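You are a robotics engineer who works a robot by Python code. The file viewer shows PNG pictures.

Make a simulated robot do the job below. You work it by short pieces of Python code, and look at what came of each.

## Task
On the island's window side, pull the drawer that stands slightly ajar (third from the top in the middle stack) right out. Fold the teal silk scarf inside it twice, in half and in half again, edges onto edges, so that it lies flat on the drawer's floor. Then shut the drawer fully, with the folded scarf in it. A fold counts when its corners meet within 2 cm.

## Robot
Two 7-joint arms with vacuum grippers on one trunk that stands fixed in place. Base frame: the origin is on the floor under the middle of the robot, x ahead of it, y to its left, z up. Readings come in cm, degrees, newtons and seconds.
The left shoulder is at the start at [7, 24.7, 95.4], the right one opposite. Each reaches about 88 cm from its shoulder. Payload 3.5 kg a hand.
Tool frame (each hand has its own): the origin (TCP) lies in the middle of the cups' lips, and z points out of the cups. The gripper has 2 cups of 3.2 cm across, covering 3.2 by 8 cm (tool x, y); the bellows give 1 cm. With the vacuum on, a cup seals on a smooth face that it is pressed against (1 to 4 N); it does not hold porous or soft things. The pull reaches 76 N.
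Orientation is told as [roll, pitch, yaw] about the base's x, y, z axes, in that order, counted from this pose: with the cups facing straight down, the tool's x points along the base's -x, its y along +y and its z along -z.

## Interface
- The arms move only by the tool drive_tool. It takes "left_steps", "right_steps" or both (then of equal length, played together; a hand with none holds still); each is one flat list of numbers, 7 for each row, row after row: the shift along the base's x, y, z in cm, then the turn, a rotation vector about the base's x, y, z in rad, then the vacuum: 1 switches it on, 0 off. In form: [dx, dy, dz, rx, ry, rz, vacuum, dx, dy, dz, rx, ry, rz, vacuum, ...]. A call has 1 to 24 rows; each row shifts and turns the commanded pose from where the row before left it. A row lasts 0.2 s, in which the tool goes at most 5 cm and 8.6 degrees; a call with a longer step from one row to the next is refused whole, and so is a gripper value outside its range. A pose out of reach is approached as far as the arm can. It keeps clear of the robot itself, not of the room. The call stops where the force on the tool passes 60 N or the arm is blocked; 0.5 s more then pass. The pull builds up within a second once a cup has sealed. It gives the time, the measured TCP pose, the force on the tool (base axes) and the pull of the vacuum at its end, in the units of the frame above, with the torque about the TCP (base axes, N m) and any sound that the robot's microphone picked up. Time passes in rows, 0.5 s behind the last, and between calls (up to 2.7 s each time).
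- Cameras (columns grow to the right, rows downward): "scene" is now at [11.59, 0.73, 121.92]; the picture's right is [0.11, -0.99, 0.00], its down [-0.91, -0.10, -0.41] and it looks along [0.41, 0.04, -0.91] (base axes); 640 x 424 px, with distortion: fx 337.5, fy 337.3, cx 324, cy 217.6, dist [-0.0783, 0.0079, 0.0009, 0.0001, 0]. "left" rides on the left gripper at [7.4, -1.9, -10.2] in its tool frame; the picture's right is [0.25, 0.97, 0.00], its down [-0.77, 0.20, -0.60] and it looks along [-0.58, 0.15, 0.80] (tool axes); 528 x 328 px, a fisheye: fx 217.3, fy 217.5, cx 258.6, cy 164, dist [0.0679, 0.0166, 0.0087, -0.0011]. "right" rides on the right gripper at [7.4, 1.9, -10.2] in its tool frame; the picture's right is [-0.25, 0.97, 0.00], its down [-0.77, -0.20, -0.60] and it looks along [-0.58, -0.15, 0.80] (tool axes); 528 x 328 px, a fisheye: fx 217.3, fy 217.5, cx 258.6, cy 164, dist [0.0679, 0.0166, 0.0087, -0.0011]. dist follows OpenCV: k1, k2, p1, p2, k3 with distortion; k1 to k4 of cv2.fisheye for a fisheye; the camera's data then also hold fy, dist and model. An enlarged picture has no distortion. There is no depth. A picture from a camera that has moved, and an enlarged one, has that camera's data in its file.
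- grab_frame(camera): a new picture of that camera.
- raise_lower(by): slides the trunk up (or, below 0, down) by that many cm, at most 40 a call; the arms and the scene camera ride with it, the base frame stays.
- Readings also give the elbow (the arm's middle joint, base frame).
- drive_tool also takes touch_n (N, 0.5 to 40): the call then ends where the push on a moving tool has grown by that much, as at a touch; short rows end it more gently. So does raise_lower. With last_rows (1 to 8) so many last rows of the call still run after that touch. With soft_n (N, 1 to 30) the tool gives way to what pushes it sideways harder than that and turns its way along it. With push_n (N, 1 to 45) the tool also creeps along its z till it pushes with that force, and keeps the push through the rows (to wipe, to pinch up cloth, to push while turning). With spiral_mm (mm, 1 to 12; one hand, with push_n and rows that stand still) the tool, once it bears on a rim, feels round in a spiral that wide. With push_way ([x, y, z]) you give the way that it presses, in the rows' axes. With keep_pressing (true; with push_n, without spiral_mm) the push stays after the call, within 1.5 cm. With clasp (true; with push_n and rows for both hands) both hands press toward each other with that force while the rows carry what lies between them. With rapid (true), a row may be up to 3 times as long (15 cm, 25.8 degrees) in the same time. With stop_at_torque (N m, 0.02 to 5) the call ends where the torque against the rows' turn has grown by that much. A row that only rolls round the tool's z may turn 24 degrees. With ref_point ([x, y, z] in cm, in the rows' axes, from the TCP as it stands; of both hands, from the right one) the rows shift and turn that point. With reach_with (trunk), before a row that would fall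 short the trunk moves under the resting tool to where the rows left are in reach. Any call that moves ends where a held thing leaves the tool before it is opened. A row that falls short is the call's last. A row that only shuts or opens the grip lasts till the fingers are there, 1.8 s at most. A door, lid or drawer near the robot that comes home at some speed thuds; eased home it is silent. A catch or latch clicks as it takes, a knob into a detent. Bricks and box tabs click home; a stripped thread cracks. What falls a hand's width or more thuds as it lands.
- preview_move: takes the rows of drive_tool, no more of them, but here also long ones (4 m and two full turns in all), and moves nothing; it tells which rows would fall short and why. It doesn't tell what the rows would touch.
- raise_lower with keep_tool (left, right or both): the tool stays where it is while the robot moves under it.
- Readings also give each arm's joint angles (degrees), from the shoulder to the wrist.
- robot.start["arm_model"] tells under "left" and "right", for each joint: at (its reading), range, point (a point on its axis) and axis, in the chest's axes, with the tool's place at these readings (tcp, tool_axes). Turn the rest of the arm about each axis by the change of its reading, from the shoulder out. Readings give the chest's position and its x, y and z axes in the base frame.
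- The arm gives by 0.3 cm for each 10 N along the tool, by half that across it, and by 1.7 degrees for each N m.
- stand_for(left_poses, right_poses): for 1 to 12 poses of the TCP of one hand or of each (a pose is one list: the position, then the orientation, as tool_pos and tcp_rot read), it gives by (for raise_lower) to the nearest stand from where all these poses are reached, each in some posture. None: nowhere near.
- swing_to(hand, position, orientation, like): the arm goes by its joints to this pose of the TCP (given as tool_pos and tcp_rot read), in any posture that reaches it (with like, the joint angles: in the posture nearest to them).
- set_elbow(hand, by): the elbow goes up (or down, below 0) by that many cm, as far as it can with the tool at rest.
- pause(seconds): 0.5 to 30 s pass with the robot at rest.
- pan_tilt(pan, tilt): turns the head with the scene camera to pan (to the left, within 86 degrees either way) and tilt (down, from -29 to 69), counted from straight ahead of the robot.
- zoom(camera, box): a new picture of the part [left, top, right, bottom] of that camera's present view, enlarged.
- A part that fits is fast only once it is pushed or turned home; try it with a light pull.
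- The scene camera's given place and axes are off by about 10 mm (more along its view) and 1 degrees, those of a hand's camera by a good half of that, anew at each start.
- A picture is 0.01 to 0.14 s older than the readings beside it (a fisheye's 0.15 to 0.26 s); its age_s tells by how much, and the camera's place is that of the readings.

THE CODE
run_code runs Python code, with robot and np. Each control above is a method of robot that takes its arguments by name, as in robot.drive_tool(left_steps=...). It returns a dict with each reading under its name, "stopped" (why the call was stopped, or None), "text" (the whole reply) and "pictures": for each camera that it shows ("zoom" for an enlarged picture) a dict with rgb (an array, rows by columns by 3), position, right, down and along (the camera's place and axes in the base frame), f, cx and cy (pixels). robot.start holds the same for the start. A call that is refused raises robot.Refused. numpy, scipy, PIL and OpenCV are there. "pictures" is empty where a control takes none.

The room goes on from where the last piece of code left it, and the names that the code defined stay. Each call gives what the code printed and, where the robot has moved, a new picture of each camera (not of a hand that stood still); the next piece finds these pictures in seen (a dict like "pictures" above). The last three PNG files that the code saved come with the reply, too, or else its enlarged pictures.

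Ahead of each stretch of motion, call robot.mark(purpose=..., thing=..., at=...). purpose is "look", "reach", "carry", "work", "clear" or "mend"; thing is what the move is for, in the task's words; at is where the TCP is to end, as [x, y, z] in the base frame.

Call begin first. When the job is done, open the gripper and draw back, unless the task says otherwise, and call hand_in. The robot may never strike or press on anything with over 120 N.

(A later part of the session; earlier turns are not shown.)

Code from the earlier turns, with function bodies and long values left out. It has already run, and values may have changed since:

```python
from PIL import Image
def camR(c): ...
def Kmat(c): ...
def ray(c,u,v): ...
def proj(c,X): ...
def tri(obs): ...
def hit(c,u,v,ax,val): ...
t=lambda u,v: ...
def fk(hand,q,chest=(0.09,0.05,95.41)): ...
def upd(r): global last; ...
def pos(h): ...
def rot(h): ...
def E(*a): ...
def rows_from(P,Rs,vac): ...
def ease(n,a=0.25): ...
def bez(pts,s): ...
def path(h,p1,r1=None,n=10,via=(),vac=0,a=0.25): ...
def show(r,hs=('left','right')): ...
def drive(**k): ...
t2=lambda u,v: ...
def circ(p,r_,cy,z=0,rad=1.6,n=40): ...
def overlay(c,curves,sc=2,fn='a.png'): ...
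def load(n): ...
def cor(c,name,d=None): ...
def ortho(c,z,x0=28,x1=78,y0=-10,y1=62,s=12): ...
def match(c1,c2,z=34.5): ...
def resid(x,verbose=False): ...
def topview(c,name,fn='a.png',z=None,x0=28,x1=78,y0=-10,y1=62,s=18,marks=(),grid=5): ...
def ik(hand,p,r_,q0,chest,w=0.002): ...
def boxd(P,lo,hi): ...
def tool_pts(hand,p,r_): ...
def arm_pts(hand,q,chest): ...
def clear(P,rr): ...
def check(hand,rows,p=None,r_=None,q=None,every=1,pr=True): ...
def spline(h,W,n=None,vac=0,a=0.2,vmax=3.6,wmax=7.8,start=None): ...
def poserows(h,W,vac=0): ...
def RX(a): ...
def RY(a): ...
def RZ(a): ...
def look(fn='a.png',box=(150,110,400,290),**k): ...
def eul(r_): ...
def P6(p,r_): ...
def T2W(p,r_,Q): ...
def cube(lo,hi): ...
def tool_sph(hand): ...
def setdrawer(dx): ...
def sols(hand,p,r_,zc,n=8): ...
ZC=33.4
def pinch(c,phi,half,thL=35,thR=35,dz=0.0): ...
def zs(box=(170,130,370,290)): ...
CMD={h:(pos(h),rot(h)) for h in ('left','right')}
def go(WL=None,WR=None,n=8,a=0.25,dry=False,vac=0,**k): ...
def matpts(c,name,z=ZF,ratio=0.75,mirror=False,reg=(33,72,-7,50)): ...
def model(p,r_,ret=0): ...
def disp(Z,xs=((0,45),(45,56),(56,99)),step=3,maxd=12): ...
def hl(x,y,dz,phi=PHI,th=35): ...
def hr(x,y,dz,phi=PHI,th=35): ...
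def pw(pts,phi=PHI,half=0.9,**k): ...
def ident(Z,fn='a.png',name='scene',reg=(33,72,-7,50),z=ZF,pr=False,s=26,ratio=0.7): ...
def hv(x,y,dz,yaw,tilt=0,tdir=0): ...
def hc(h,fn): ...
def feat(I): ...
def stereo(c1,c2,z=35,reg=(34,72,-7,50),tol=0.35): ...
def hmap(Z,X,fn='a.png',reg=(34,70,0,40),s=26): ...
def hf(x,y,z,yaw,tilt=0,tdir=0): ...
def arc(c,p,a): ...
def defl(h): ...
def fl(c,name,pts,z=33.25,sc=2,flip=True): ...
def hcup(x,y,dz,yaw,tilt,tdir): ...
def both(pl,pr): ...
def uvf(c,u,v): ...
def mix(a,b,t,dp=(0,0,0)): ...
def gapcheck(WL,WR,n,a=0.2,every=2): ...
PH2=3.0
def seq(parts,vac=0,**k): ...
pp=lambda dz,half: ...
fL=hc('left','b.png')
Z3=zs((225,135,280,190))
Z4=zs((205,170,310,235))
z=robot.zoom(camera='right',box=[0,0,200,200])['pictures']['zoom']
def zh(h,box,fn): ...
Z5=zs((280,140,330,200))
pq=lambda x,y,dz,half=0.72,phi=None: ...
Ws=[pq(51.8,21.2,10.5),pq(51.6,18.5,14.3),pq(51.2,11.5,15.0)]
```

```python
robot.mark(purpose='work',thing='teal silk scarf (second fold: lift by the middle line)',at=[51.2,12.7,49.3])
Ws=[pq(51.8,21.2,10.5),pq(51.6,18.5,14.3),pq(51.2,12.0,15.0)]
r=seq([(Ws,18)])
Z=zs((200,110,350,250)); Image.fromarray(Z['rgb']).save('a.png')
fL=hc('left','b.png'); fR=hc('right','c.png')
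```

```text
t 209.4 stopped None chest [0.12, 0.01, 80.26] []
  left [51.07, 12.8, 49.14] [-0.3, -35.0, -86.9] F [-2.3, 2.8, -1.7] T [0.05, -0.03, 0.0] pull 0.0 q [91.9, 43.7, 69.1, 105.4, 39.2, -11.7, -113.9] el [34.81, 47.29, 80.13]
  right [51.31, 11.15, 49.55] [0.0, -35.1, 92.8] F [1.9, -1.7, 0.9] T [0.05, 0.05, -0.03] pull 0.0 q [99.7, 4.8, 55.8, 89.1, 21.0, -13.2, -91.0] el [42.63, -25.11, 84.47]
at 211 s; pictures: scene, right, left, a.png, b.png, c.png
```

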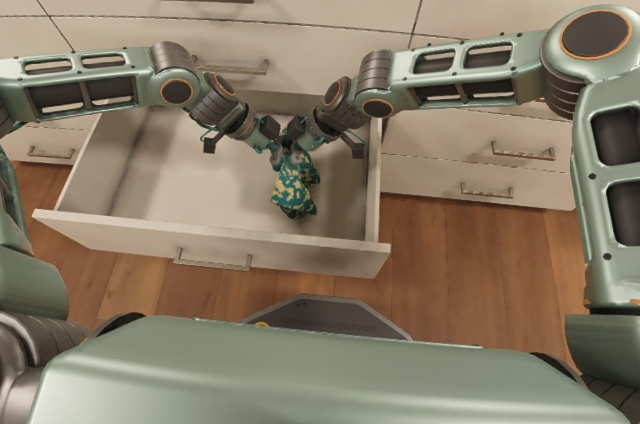

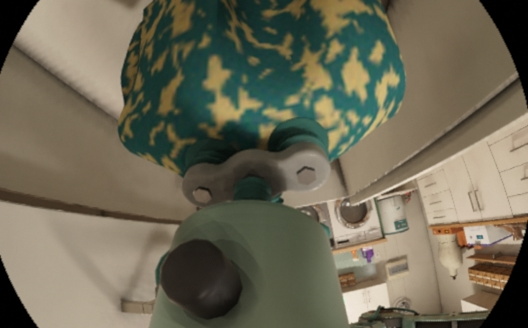

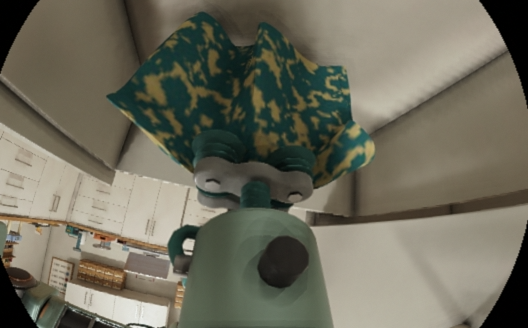

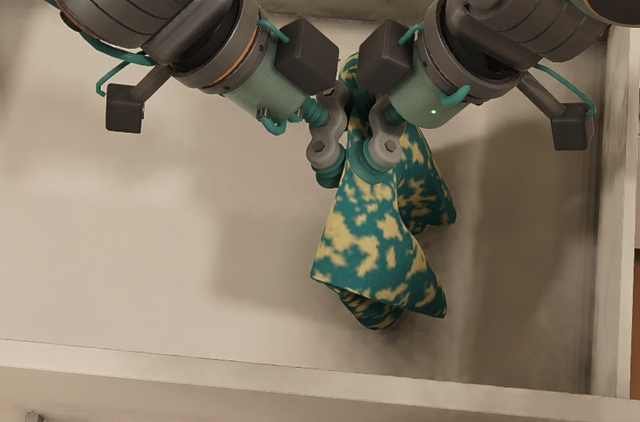

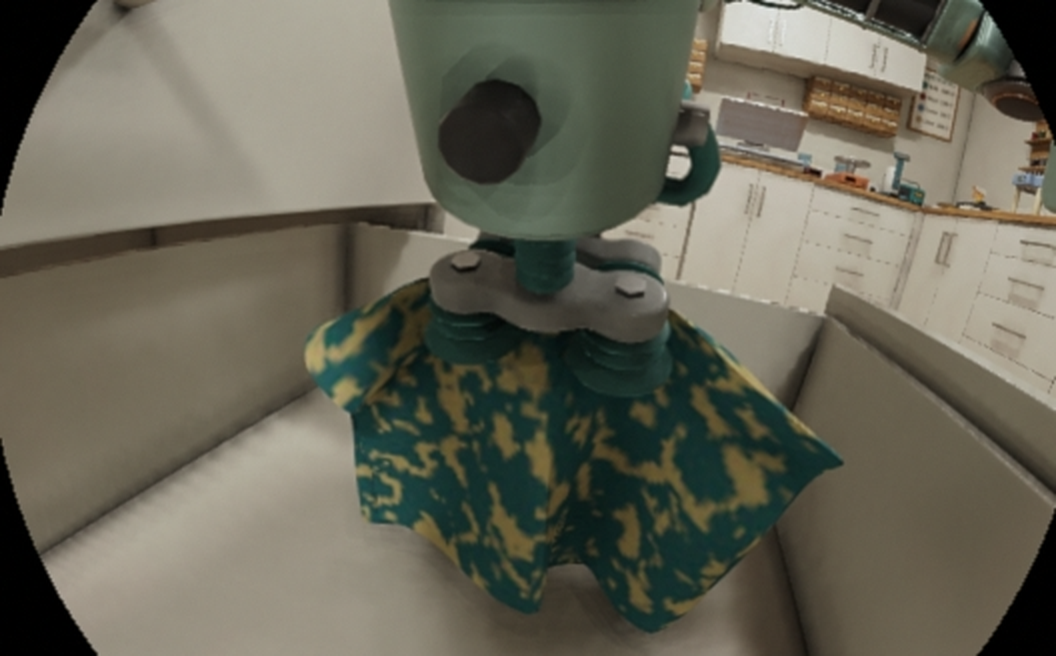

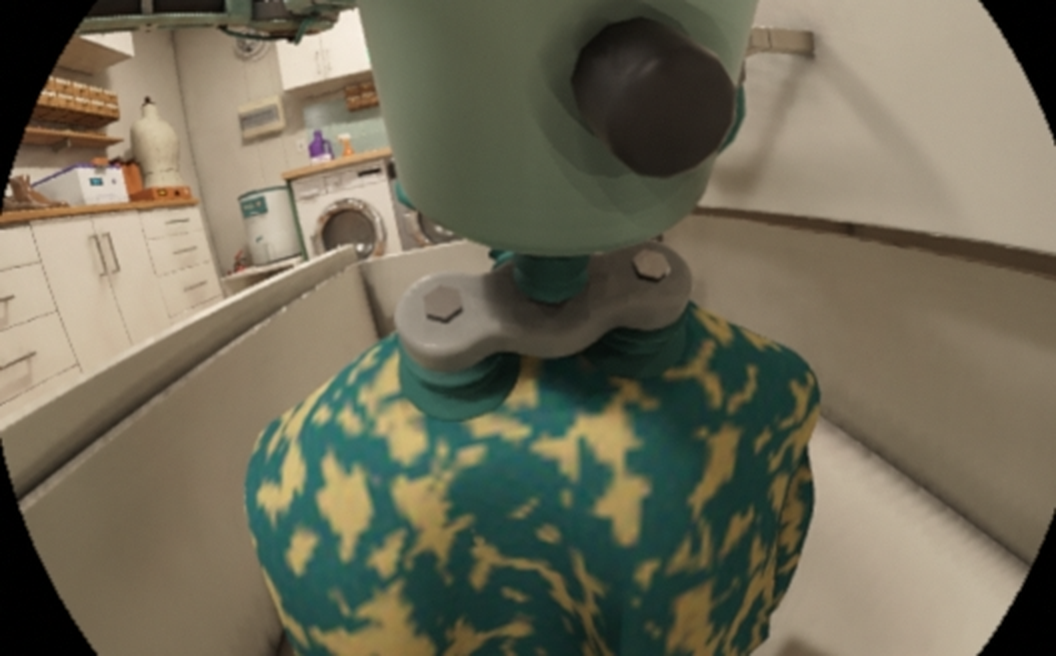

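```python
cS=cor(Z,'scene'); cL=cor(fL,'left'); cRr=cor(fR,'right')
print('near shoulder',tri([(cS,311,276),(cL,*uvf(fL,843,462))]))
print('near-left hem',tri([(cS,378,329),(cL,*uvf(fL,652,632))]))
for z_ in (34,36,38): print(z_,'right near',hit(cS,446,317,2,z_).round(1),'right far',hit(cS,456,222,2,z_).round(1),'L far corner',hit(cL,*uvf(fL,368,522),2,z_).round(1),'L mid',hit(cL,*uvf(fL,532,612),2,z_).round(1))
z1=zh('right',(120,0,400,110),'a.png'); z2=zh('left',(170,0,400,150),'b.png')
Z6=zs((265,140,325,225)); Image.fromarray(Z6['rgb']).save('c.png')
```

```text
near shoulder (array([40.92, 13.69, 47.77]), array([0.02, 0.02]))
near-left hem (array([43.37, 10.5 , 33.89]), array([0.02, 0.02]))
34 right near [45.   5.1 34. ] right far [53.9  5.2 34. ] L far corner [60.5  9.5 34. ] L mid [49.6 11.3 34. ]
36 right near [44.1  5.  36. ] right far [52.7  5.1 36. ] L far corner [59.3 11.1 36. ] L mid [49.5 12.7 36. ]
38 right near [43.2  4.9 38. ] right far [51.6  5.  38. ] L far corner [58.  12.7 38. ] L mid [49.4 14.1 38. ]
at 211 s; pictures: a.png, b.png, c.png
```

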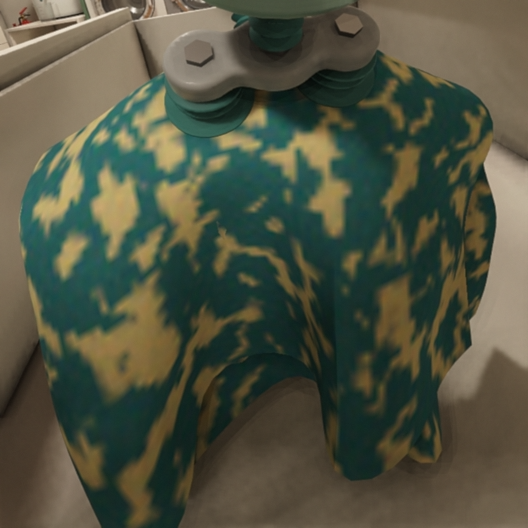

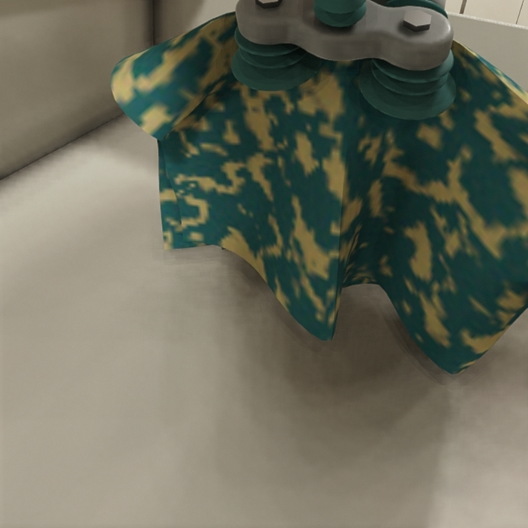

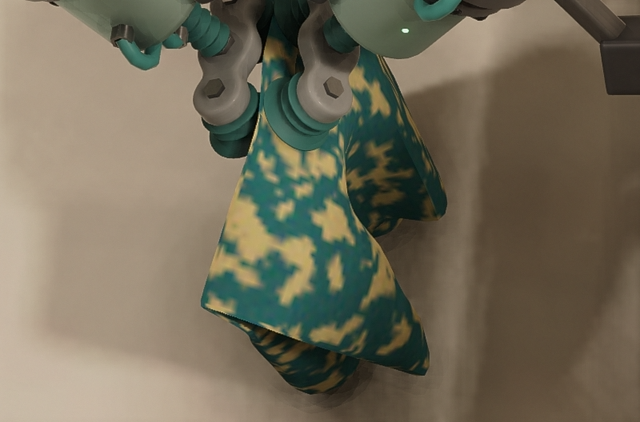

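```python
W1=[pq(51.2,10.2,16.4),pq(51.2,8.3,16.6)]
W2=[pq(51.2,11.0,14.6),pq(51.1,15.2,10.6),pq(51.0,20.5,5.4),pq(50.8,24,2.4),pq(50.7,25.8,1.0)]
gapcheck([w[0] for w in W1+W2],[w[1] for w in W1+W2],24,every=2)
```

```text
2 [51.2 12.3 49.8] [51.2 10.8 49.8] gap 0.0 (9.0, 'h2', 6) (5.2, 'wallR', 9) err 0.0 0.0
4 [51.2 10.8 50.7] [51.2  9.4 50.7] gap 0.0 (9.0, 'h2', 6) (5.1, 'wallR', 9) err 0.0 0.0
6 [51.2  9.4 50.6] [51.2  8.  50.6] gap 0.0 (9.0, 'h2', 6) (4.5, 'wallR', 9) err 0.0 0.0
8 [51.2 12.1 48.6] [51.2 10.7 48.6] gap 0.0 (8.6, 'h2', 17) (4.1, 'wallR', 9) err 0.0 0.0
10 [51.1 14.2 46.6] [51.2 12.8 46.6] gap 0.0 (8.3, 'h2', 17) (4.9, 'wallR', 9) err 0.0 0.0
12 [51.1 16.3 44.6] [51.1 14.8 44.6] gap 0.0 (8.3, 'h2', 17) (6.6, 'wallR', 9) err 0.0 0.0
14 [51.  18.3 42.5] [51.1 16.9 42.5] gap 0.0 (8.4, 'h2', 17) (8.6, 'wallR', 9) err 0.0 0.0
16 [51.  20.4 40.5] [51.1 18.9 40.5] gap 0.0 (8.7, 'h2', 17) (10.3, 'cab', 17) err 0.0 0.0
18 [50.9 22.5 38.6] [51.  21.1 38.6] gap 0.0 (9.3, 'h2', 16) (9.9, 'h2', 17) err 0.0 0.0
20 [50.8 24.6 36.8] [50.8 23.2 36.8] gap 0.0 (10.3, 'h2', 16) (9.9, 'h2', 17) err 0.0 0.0
22 [50.7 26.  35.7] [50.8 24.6 35.7] gap 0.0 (9.5, 'front', 10) (10.1, 'h2', 17) err 0.0 0.0
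24 [50.7 26.5 35.3] [50.7 25.1 35.3] gap 0.0 (9.3, 'front', 10) (9.8, 'front', 9) err 0.0 0.0
every row is in reach
at 211 s; pictures: scene
```

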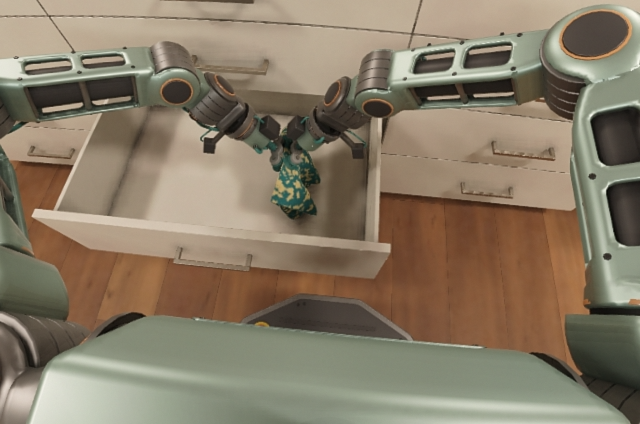

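```python
robot.mark(purpose='work',thing='teal silk scarf (second fold: lay it down, edges onto edges)',at=[50.7,26.5,35.3])
r=seq([(W1,5),(W2,19)])
Z=zs((190,120,350,240)); ident(Z,reg=(34,70,-4,40))
fL=hc('left','b.png'); fR=hc('right','c.png')
```

```text
t 216.5 stopped None chest [0.05, 0.05, 80.68] []
  left [50.49, 26.46, 35.35] [-0.4, -35.0, -86.9] F [-2.8, 0.8, -1.8] T [0.02, -0.02, 0.0] pull 0.0 q [78.9, 50.3, 59.8, 87.3, 27.9, -21.3, -136.6] el [31.0, 50.28, 74.19]
  right [50.84, 24.84, 35.34] [0.0, -35.0, 92.9] F [2.0, -1.3, 2.3] T [0.0, 0.07, 0.02] pull 0.0 q [76.1, -22.5, 47.6, 45.3, 17.3, -20.8, -93.8] el [37.78, -9.04, 70.92]
at 217 s; pictures: scene, right, left, a.png, b.png, c.png
```

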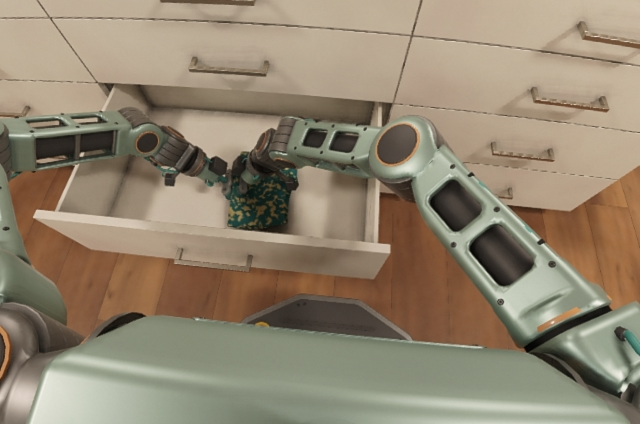

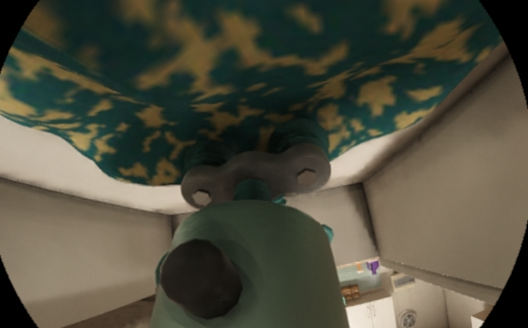

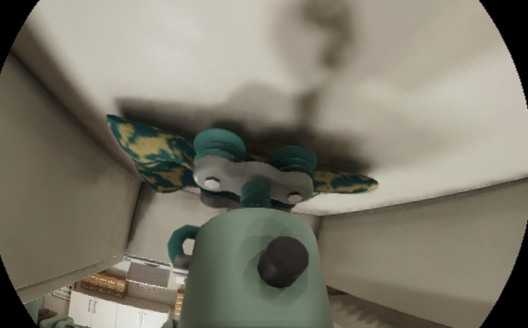

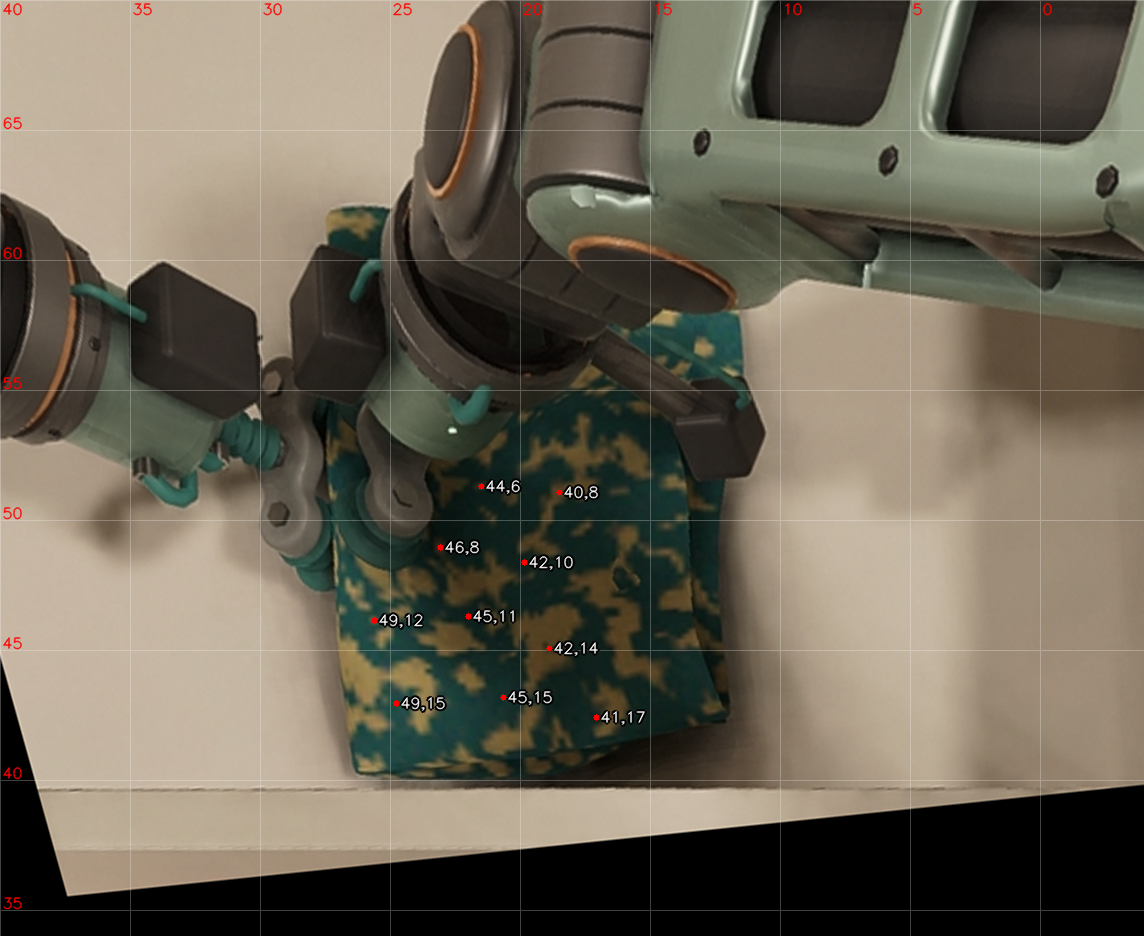

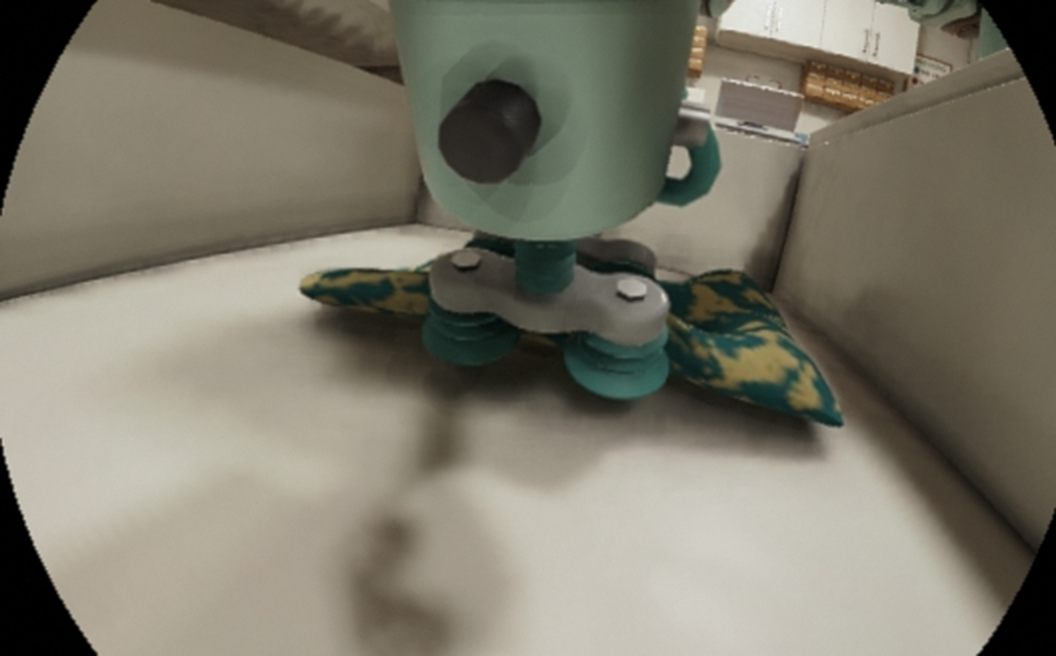

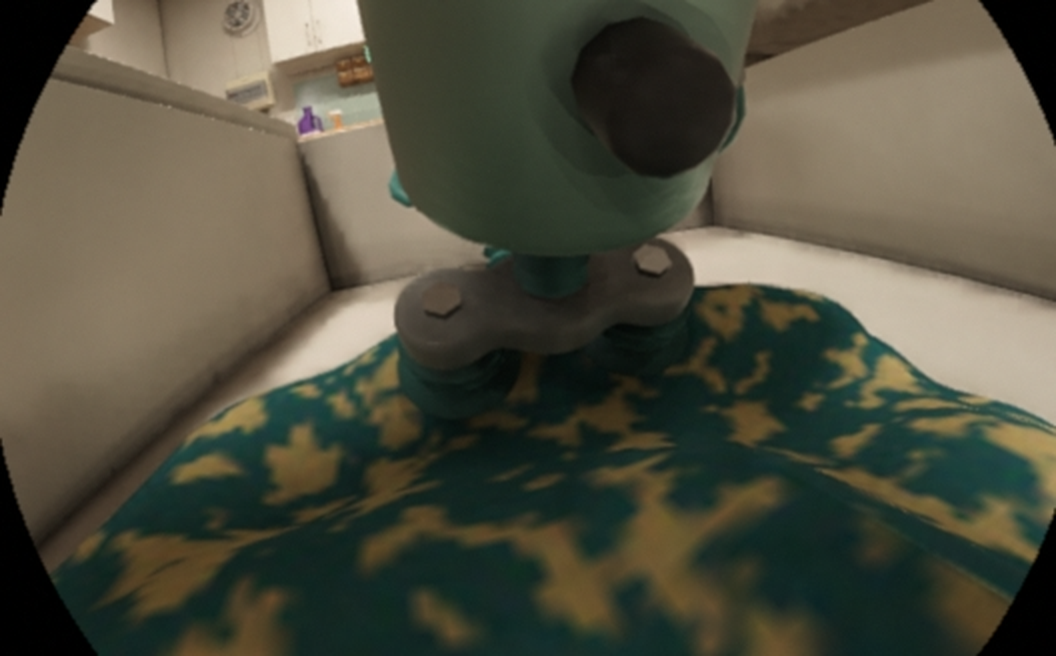

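```python
robot.mark(purpose='clear',thing='teal silk scarf',at=[50.7,30.5,40.0])
La=pinch([50.7,25.8,ZC+0.6],PH2,2.6)[0]; Ra=pinch([50.7,25.8,ZC+0.7],PH2,0.72)[1]
r=seq([([(La,Ra)],4),([(hv(50.7,30,2.5,-87,28,93),hv(50.6,23.5,3.2,93,28,-87)),(hv(51,30.5,6,-87,12,93),hv(50,15.5,7,92,8,-87))],10)])
Z=zs((190,120,350,240)); ident(Z,reg=(34,70,-4,40))
fL=hc('left','b.png'); fR=hc('right','c.png')
```

```text
t 219.8 stopped None chest [-0.02, 0.01, 80.44] []
  left [50.94, 30.59, 39.54] [0.1, -12.2, -86.9] F [-1.0, 0.0, -0.4] T [0.0, -0.02, 0.01] pull 0.1 q [92.8, 47.3, 54.8, 95.1, 47.5, -6.9, -129.4] el [33.1, 49.24, 79.93]
  right [49.93, 15.42, 40.7] [0.0, -8.2, 92.2] F [0.3, 0.9, 0.1] T [0.0, -0.03, -0.02] pull 0.0 q [94.5, -23.0, 46.6, 63.5, 40.6, -21.9, -85.6] el [38.85, -8.61, 80.91]
at 220 s; pictures: scene, right, left, a.png, b.png, c.png
```

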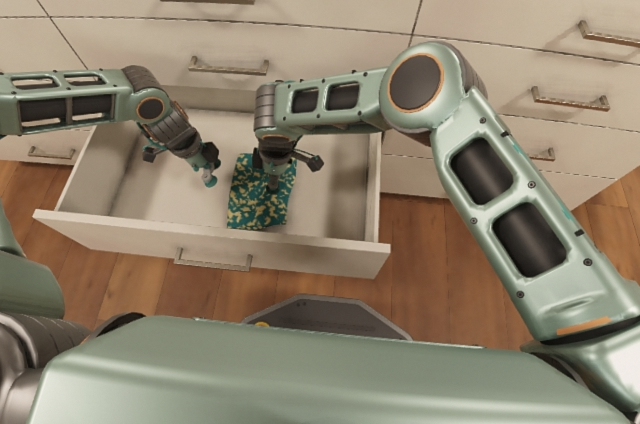

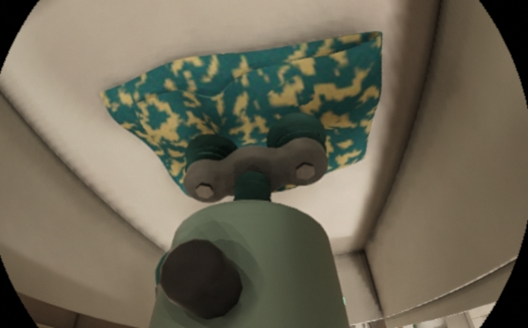

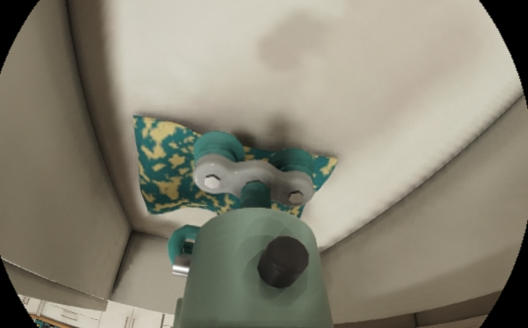

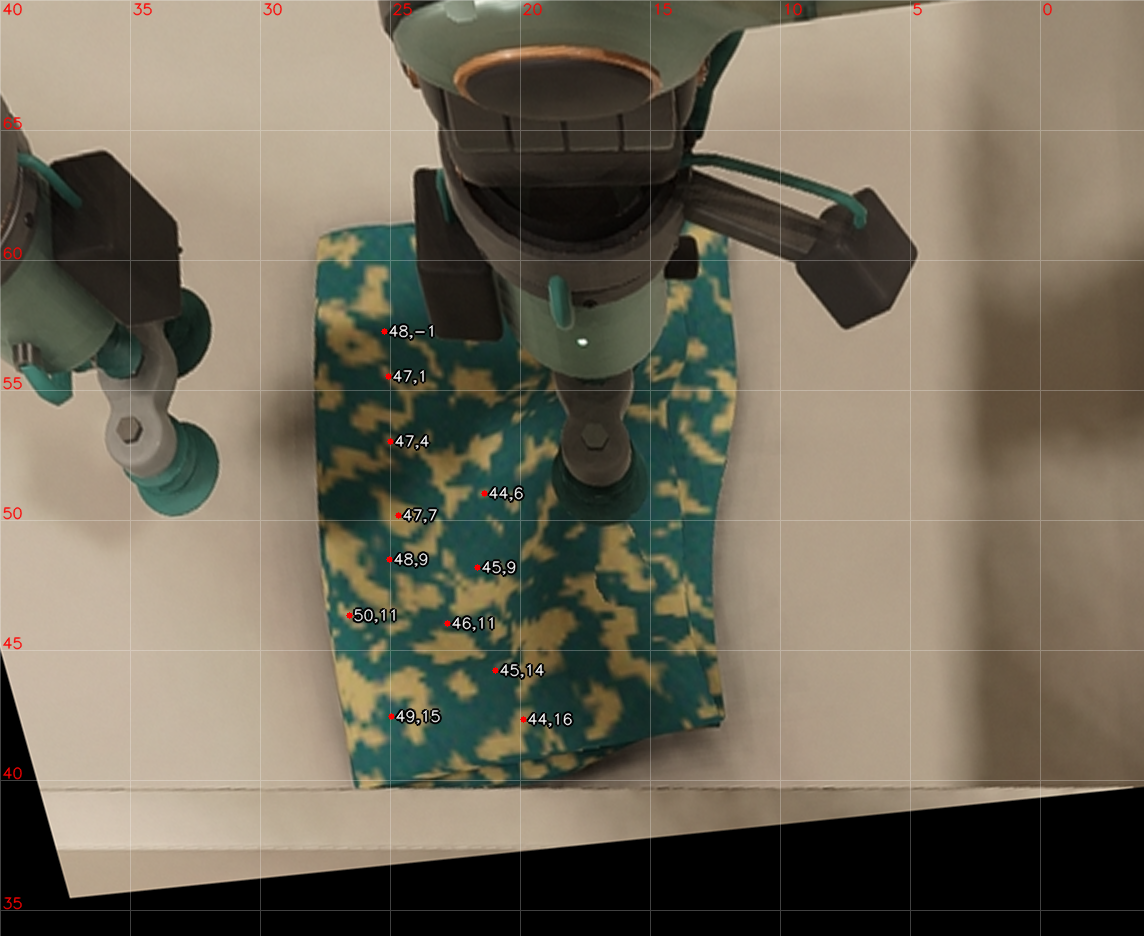

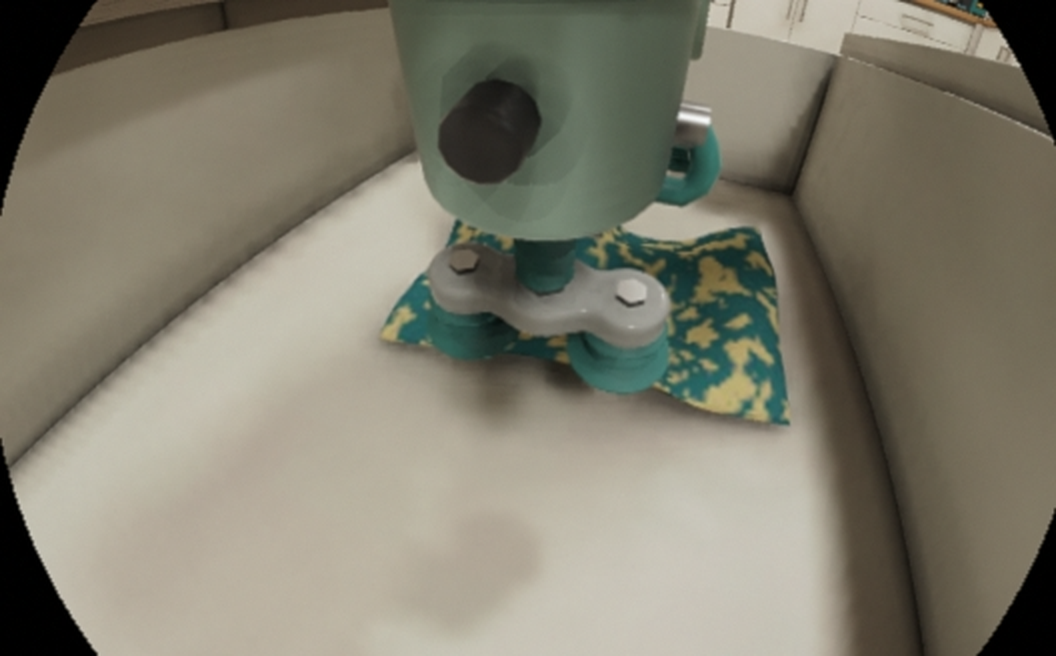

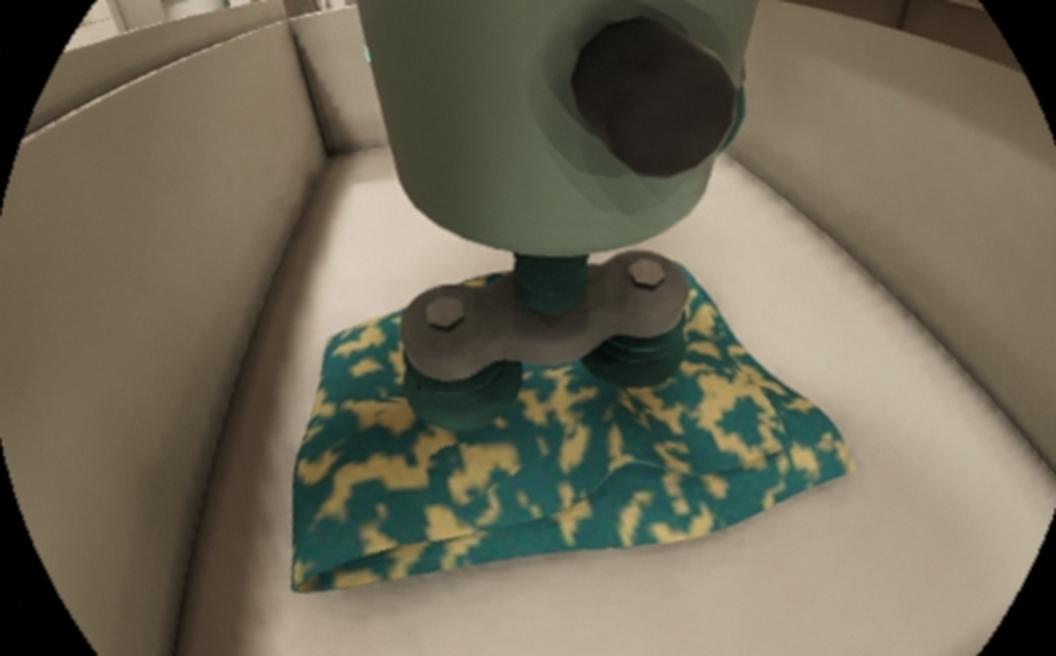

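```python
z1=zh('right',(90,45,190,145),'a.png'); z2=zh('right',(170,20,300,130),'b.png'); z3=zh('right',(290,20,400,130),'c.png')
```

```text
at 220 s; pictures: a.png, b.png, c.png
```

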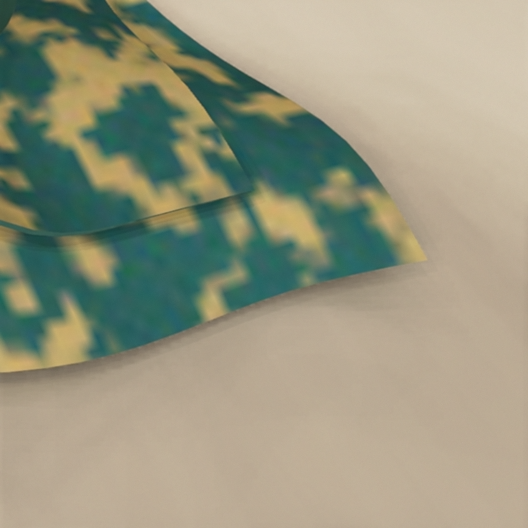

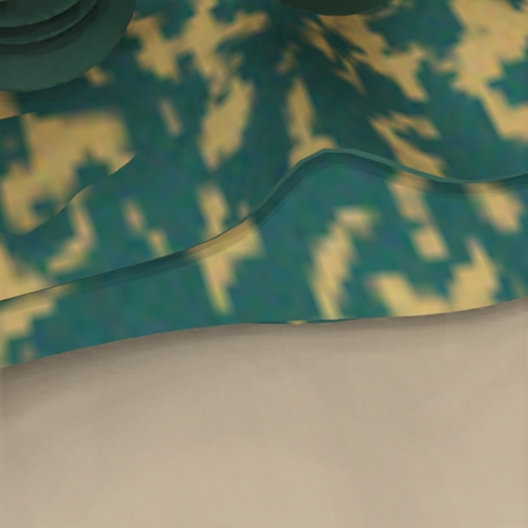

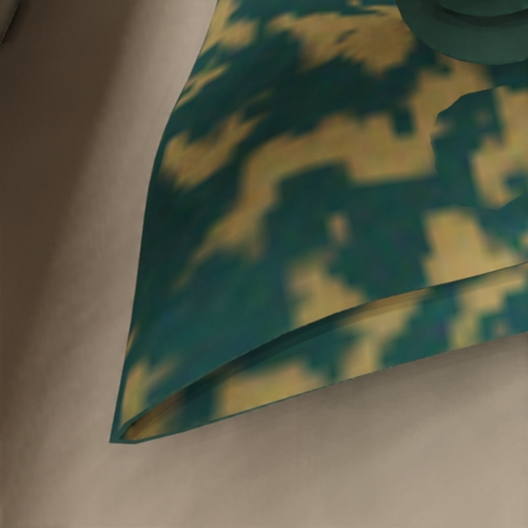

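```python
for zz in (33.5,34,34.5):
    print(zz,'BR,TR',fl(z1,'right',[(426,261),(253,188)],z=zz,sc=1).round(2).tolist(),'crease end',fl(z3,'right',[(110,442)],z=zz,sc=1).round(2).tolist(),'mid',fl(z2,'right',[(295,322),(330,150)],z=zz,sc=1).round(2).tolist())
fR2=robot.grab_frame(camera='right')['pictures']['right']; fL2=robot.grab_frame(camera='left')['pictures']['left']
Z=zs((215,135,315,240))
zr=robot.zoom(camera='right',box=[90,10,400,200])['pictures']['zoom']
Ps=[stereo(cor(Z,'scene'),cor(fR2,'right'),z=34.3,reg=(38,66,8,30)),stereo(cor(Z,'scene'),cor(zr,'right'),z=34.3,reg=(38,66,8,30)),stereo(cor(Z,'scene'),cor(fL2,'left'),z=34.3,reg=(38,66,8,30)),stereo(cor(fL2,'left'),cor(fR2,'right'),z=34.3,reg=(38,66,8,30))]
print([len(p) for p in Ps]); Q=np.vstack([p for p in Ps if len(p)])
def table(Q,ys=range(28,10,-2)):
    print('   ',' '.join('%5d'%(y-1) for y in ys))
    for x0 in range(62,38,-2):
        row=[]
        for y0 in ys:
            m=(abs(Q[:,0]-x0+1)<1)&(abs(Q[:,1]-y0+1)<1)
            row.append('%5.1f'%(np.median(Q[m,2])-ZC) if m.sum()>1 else '    .')
        print(x0-1,'',' '.join(row))
table(Q)
Image.fromarray(Z['rgb']).resize((1280,848),Image.LANCZOS).save('a.png')
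z4=zh('left',(120,100,220,225),'b.png'); z5=zh('left',(280,130,350,230),'c.png')
```

```text
33.5 BR,TR [[62.71, 11.73], [60.41, 13.92]] crease end [[39.12, 12.35]] mid [[51.26, 12.03], [53.19, 15.26]]
34 BR,TR [[62.27, 11.61], [60.04, 13.74]] crease end [[39.41, 12.21]] mid [[51.17, 11.9], [53.05, 15.04]]
34.5 BR,TR [[61.84, 11.49], [59.68, 13.55]] crease end [[39.7, 12.07]] mid [[51.08, 11.77], [52.9, 14.81]]
[442, 519, 135, 29]
       27    25    23    21    19    17    15    13    11
61    1.2     .     .     .     .     .     .     .     .
59    1.0     .   1.7     .     .     .     .  -0.6     .
57      .     .     .     .     .     .     .   0.1   0.1
55      .     .     .     .     .     .     .   0.6   0.3
53      .     .     .     .     .     .     .   0.7   0.6
51      .     .     .     .     .     .   1.4   0.7   0.4
49      .     .     .     .     .   0.0   1.7   1.5   1.0
47      .     .     .     .     .   2.4   2.1   1.4   1.2
45    1.3   1.5   1.5   1.4   2.7   2.9   2.7   1.7   1.4
43    0.9   1.7   1.7   2.0   2.4   2.9   3.4   3.5   2.5
41    0.4   1.3   1.7   2.2   2.4   2.6   3.1   3.4     .
39      .     .     .     .     .     .     .     .     .
at 220 s; pictures: a.png, b.png, c.png
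```

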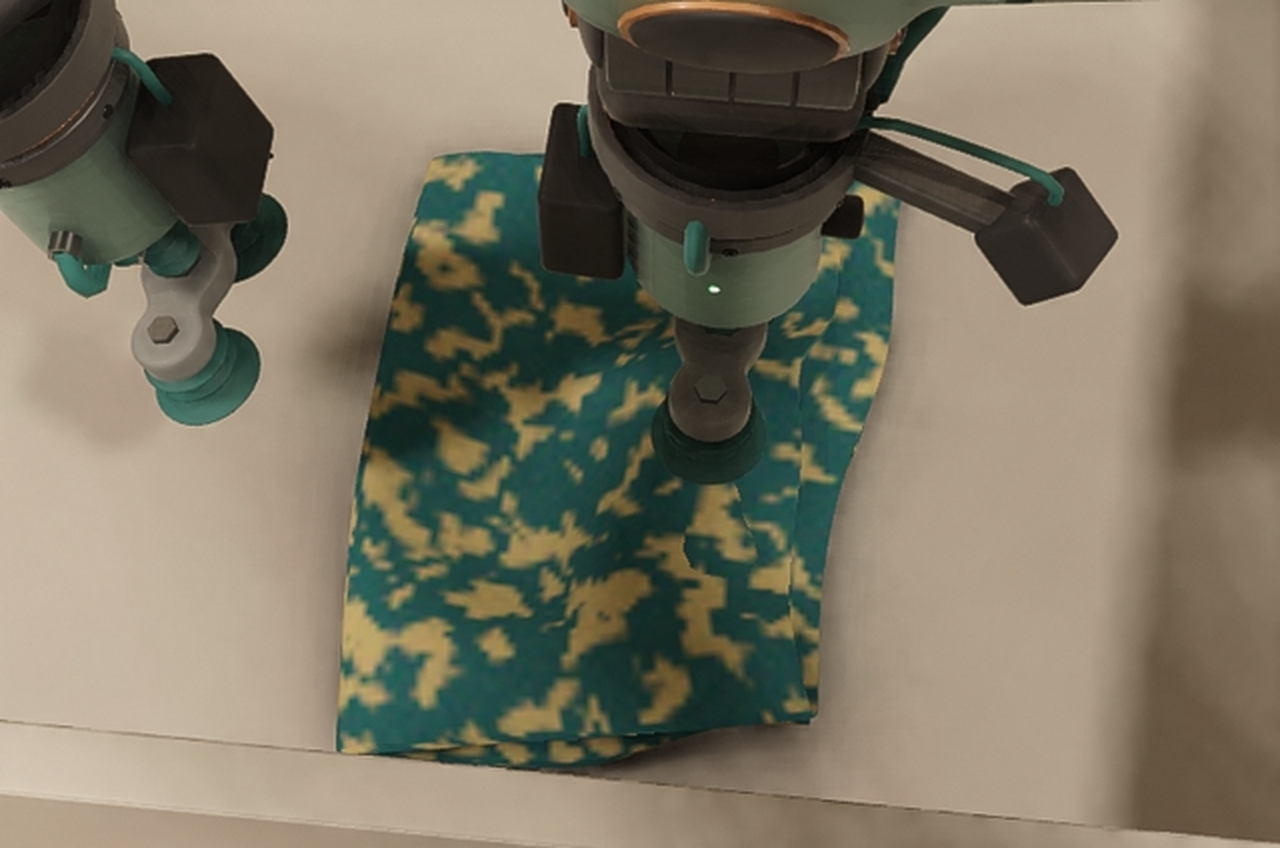

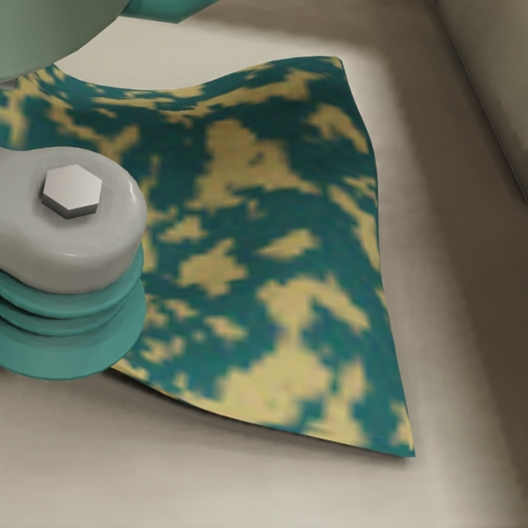

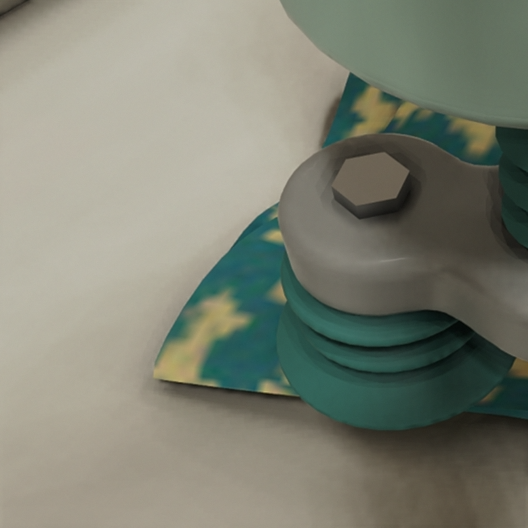

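```python
for y,th,yaw in ((9.5,35,90),(10,40,90),(10,43,90),(10,40,70),(10,40,110)):
    p=hv(50,y,0.3,yaw,th,yaw-180); cam=p[0]+p[1].apply([7.4,1.9,-10.2]) if False else None
    print(y,th,yaw); both(CMD['left'],p)
print(RZ(90).as_matrix().round(2), rot('right').as_matrix().round(2)); print(fR2['position'],pos('right'))
```

```text
9.5 35 90
left [51.   30.5  39.73] err0.0 [  93.   47.   55.   95.   48.   -7. -130.] (8.2, 'h2', 8) (8.1, 'h2', 17)
right [50.    9.5  34.62] err0.0 [ 83.   2.  47.  78.  12.  -7. -98.] (1.2, 'wallR', 8) (0.8, 'wallR', 16)
gap 16.9 (np.int64(11), np.int64(11))
10 40 90
left [51.   30.5  39.73] err0.0 [  93.   47.   55.   95.   48.   -7. -130.] (8.2, 'h2', 8) (8.1, 'h2', 17)
right [50.   10.   34.73] err0.0 [  81.    4.   48.   78.    8.   -8. -100.] (0.2, 'wallR', 8) (-0.5, 'wallR', 15)
gap 17.1 (np.int64(11), np.int64(11))
10 43 90
left [51.   30.5  39.73] err0.0 [  93.   47.   55.   95.   48.   -7. -130.] (8.2, 'h2', 8) (8.1, 'h2', 17)
right [50.   10.   34.79] err0.0 [  80.    5.   49.   78.    5.   -8. -102.] (-0.6, 'wallR', 8) (-1.6, 'wallR', 15)
gap 17.5 (np.int64(11), np.int64(11))
10 40 70
left [51.   30.5  39.73] err0.0 [  93.   47.   55.   95.   48.   -7. -130.] (8.2, 'h2', 8) (8.1, 'h2', 17)
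right [50.   10.   34.73] err0.0 [ 81.   4.  49.  85.   8.  13. -85.] (1.0, 'wallR', 8) (-0.1, 'wallR', 15)
gap 17.0 (np.int64(11), np.int64(11))
10 40 110
left [51.   30.5  39.73] err0.0 [  93.   47.   55.   95.   48.   -7. -130.] (8.2, 'h2', 8) (8.1, 'h2', 17)
right [50.   10.   34.73] err0.0 [  81.   -1.   46.   66.   10.  -28. -114.] (1.0, 'wallR', 8) (0.3, 'wallR', 15)
gap 16.9 (np.int64(11), np.int64(11))
[[ 0. -1.  0.]
 [ 1.  0.  0.]
 [ 0.  0.  1.]] [[-0.04 -1.    0.01]
 [ 0.99 -0.04 -0.14]
 [ 0.14  0.    0.99]]
[48.36  6.61 49.74] [49.93 15.42 40.7 ]
at 220 s; pictures: none, as the robot has not moved
```

```python
Rv=hv(52,10.8,0.9,90,28,-90); both(CMD['left'],Rv)
robot.mark(purpose='look',thing='teal silk scarf (hidden lower corners)',at=list(Rv[0]))
r=go(None,[hv(51,12.0,4,91,16,-89),Rv],n=8,a=0.25)
fR=hc('right','a.png'); z3=zh('right',(290,40,450,200),'b.png'); z1=zh('right',(40,90,200,210),'c.png')
```

```text
left [51.   30.5  39.73] err0.0 [  93.   47.   55.   95.   48.   -7. -130.] (8.2, 'h2', 8) (8.1, 'h2', 17)
right [52.   10.8  35.05] err0.0 [ 85.  -5.  47.  71.  20. -11. -94.] (3.3, 'wallR', 9) (4.7, 'wallR', 16)
gap 14.4 (np.int64(11), np.int64(11))
t 221.9 stopped None chest [0.05, 0.07, 80.2] []
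  right [51.93, 10.67, 35.04] [0.1, -28.1, 89.7] F [0.0, 0.7, 0.4] T [0.0, -0.04, 0.0] pull 0.0 q [85.0, -4.1, 47.7, 71.8, 20.0, -10.7, -94.6] el [42.66, -19.61, 75.0]
at 222 s; pictures: scene, right, a.png, b.png, c.png
```

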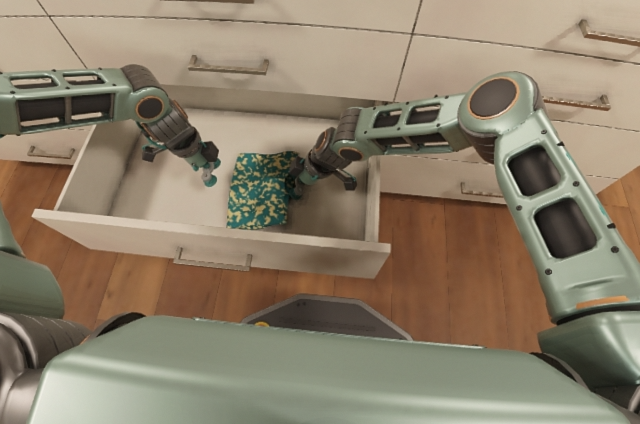

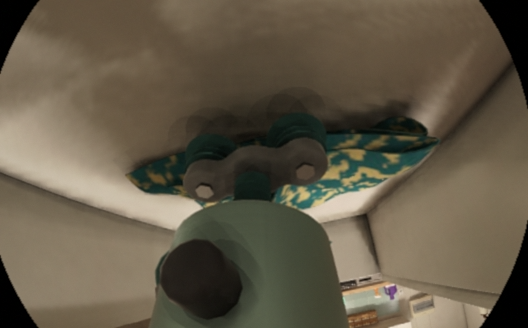

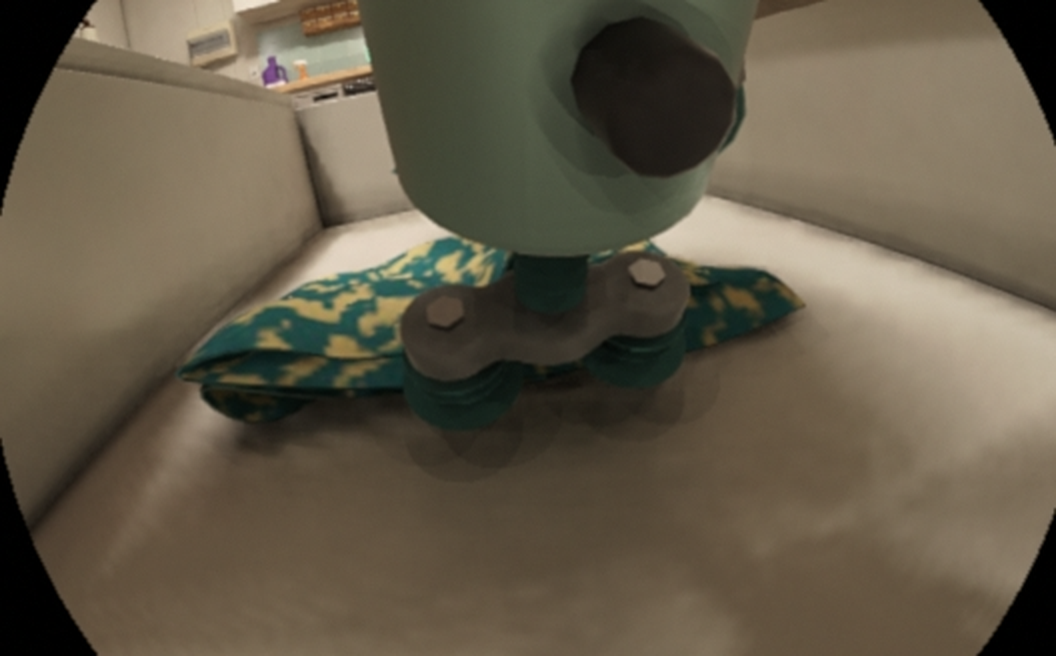

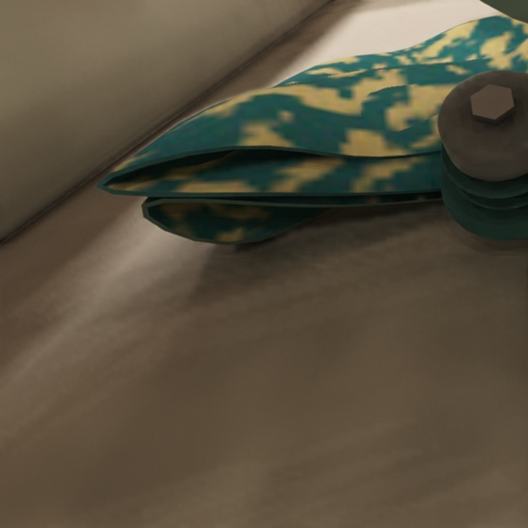

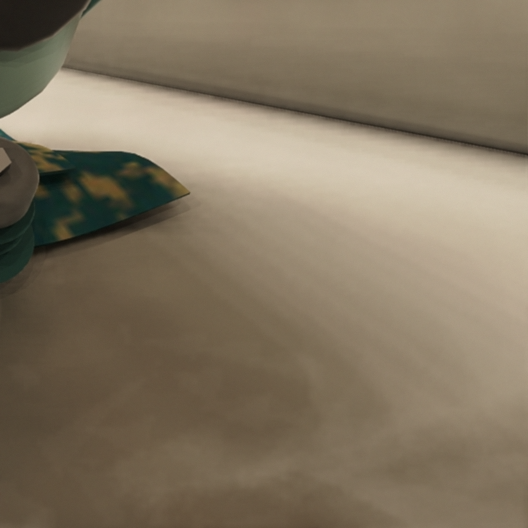

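```python
def zb(h,box,fn,g=0.6,up=1000):
    z=robot.zoom(camera=h,box=list(box))['pictures']['zoom']; a=z['rgb'][::-1,::-1].astype(float)/255
    im=Image.fromarray((255*np.clip(a/np.percentile(a,99),0,1)**g).astype(np.uint8)); im.resize((up,up*im.size[1]//im.size[0]),Image.LANCZOS).save(fn); return z
z3=zb('right',(325,85,445,175),'a.png',up=1056); z2=zb('right',(225,105,285,165),'b.png',up=792); z1=zb('right',(115,115,205,195),'c.png',up=1056)
```

```text
at 222 s; pictures: a.png, b.png, c.png
```

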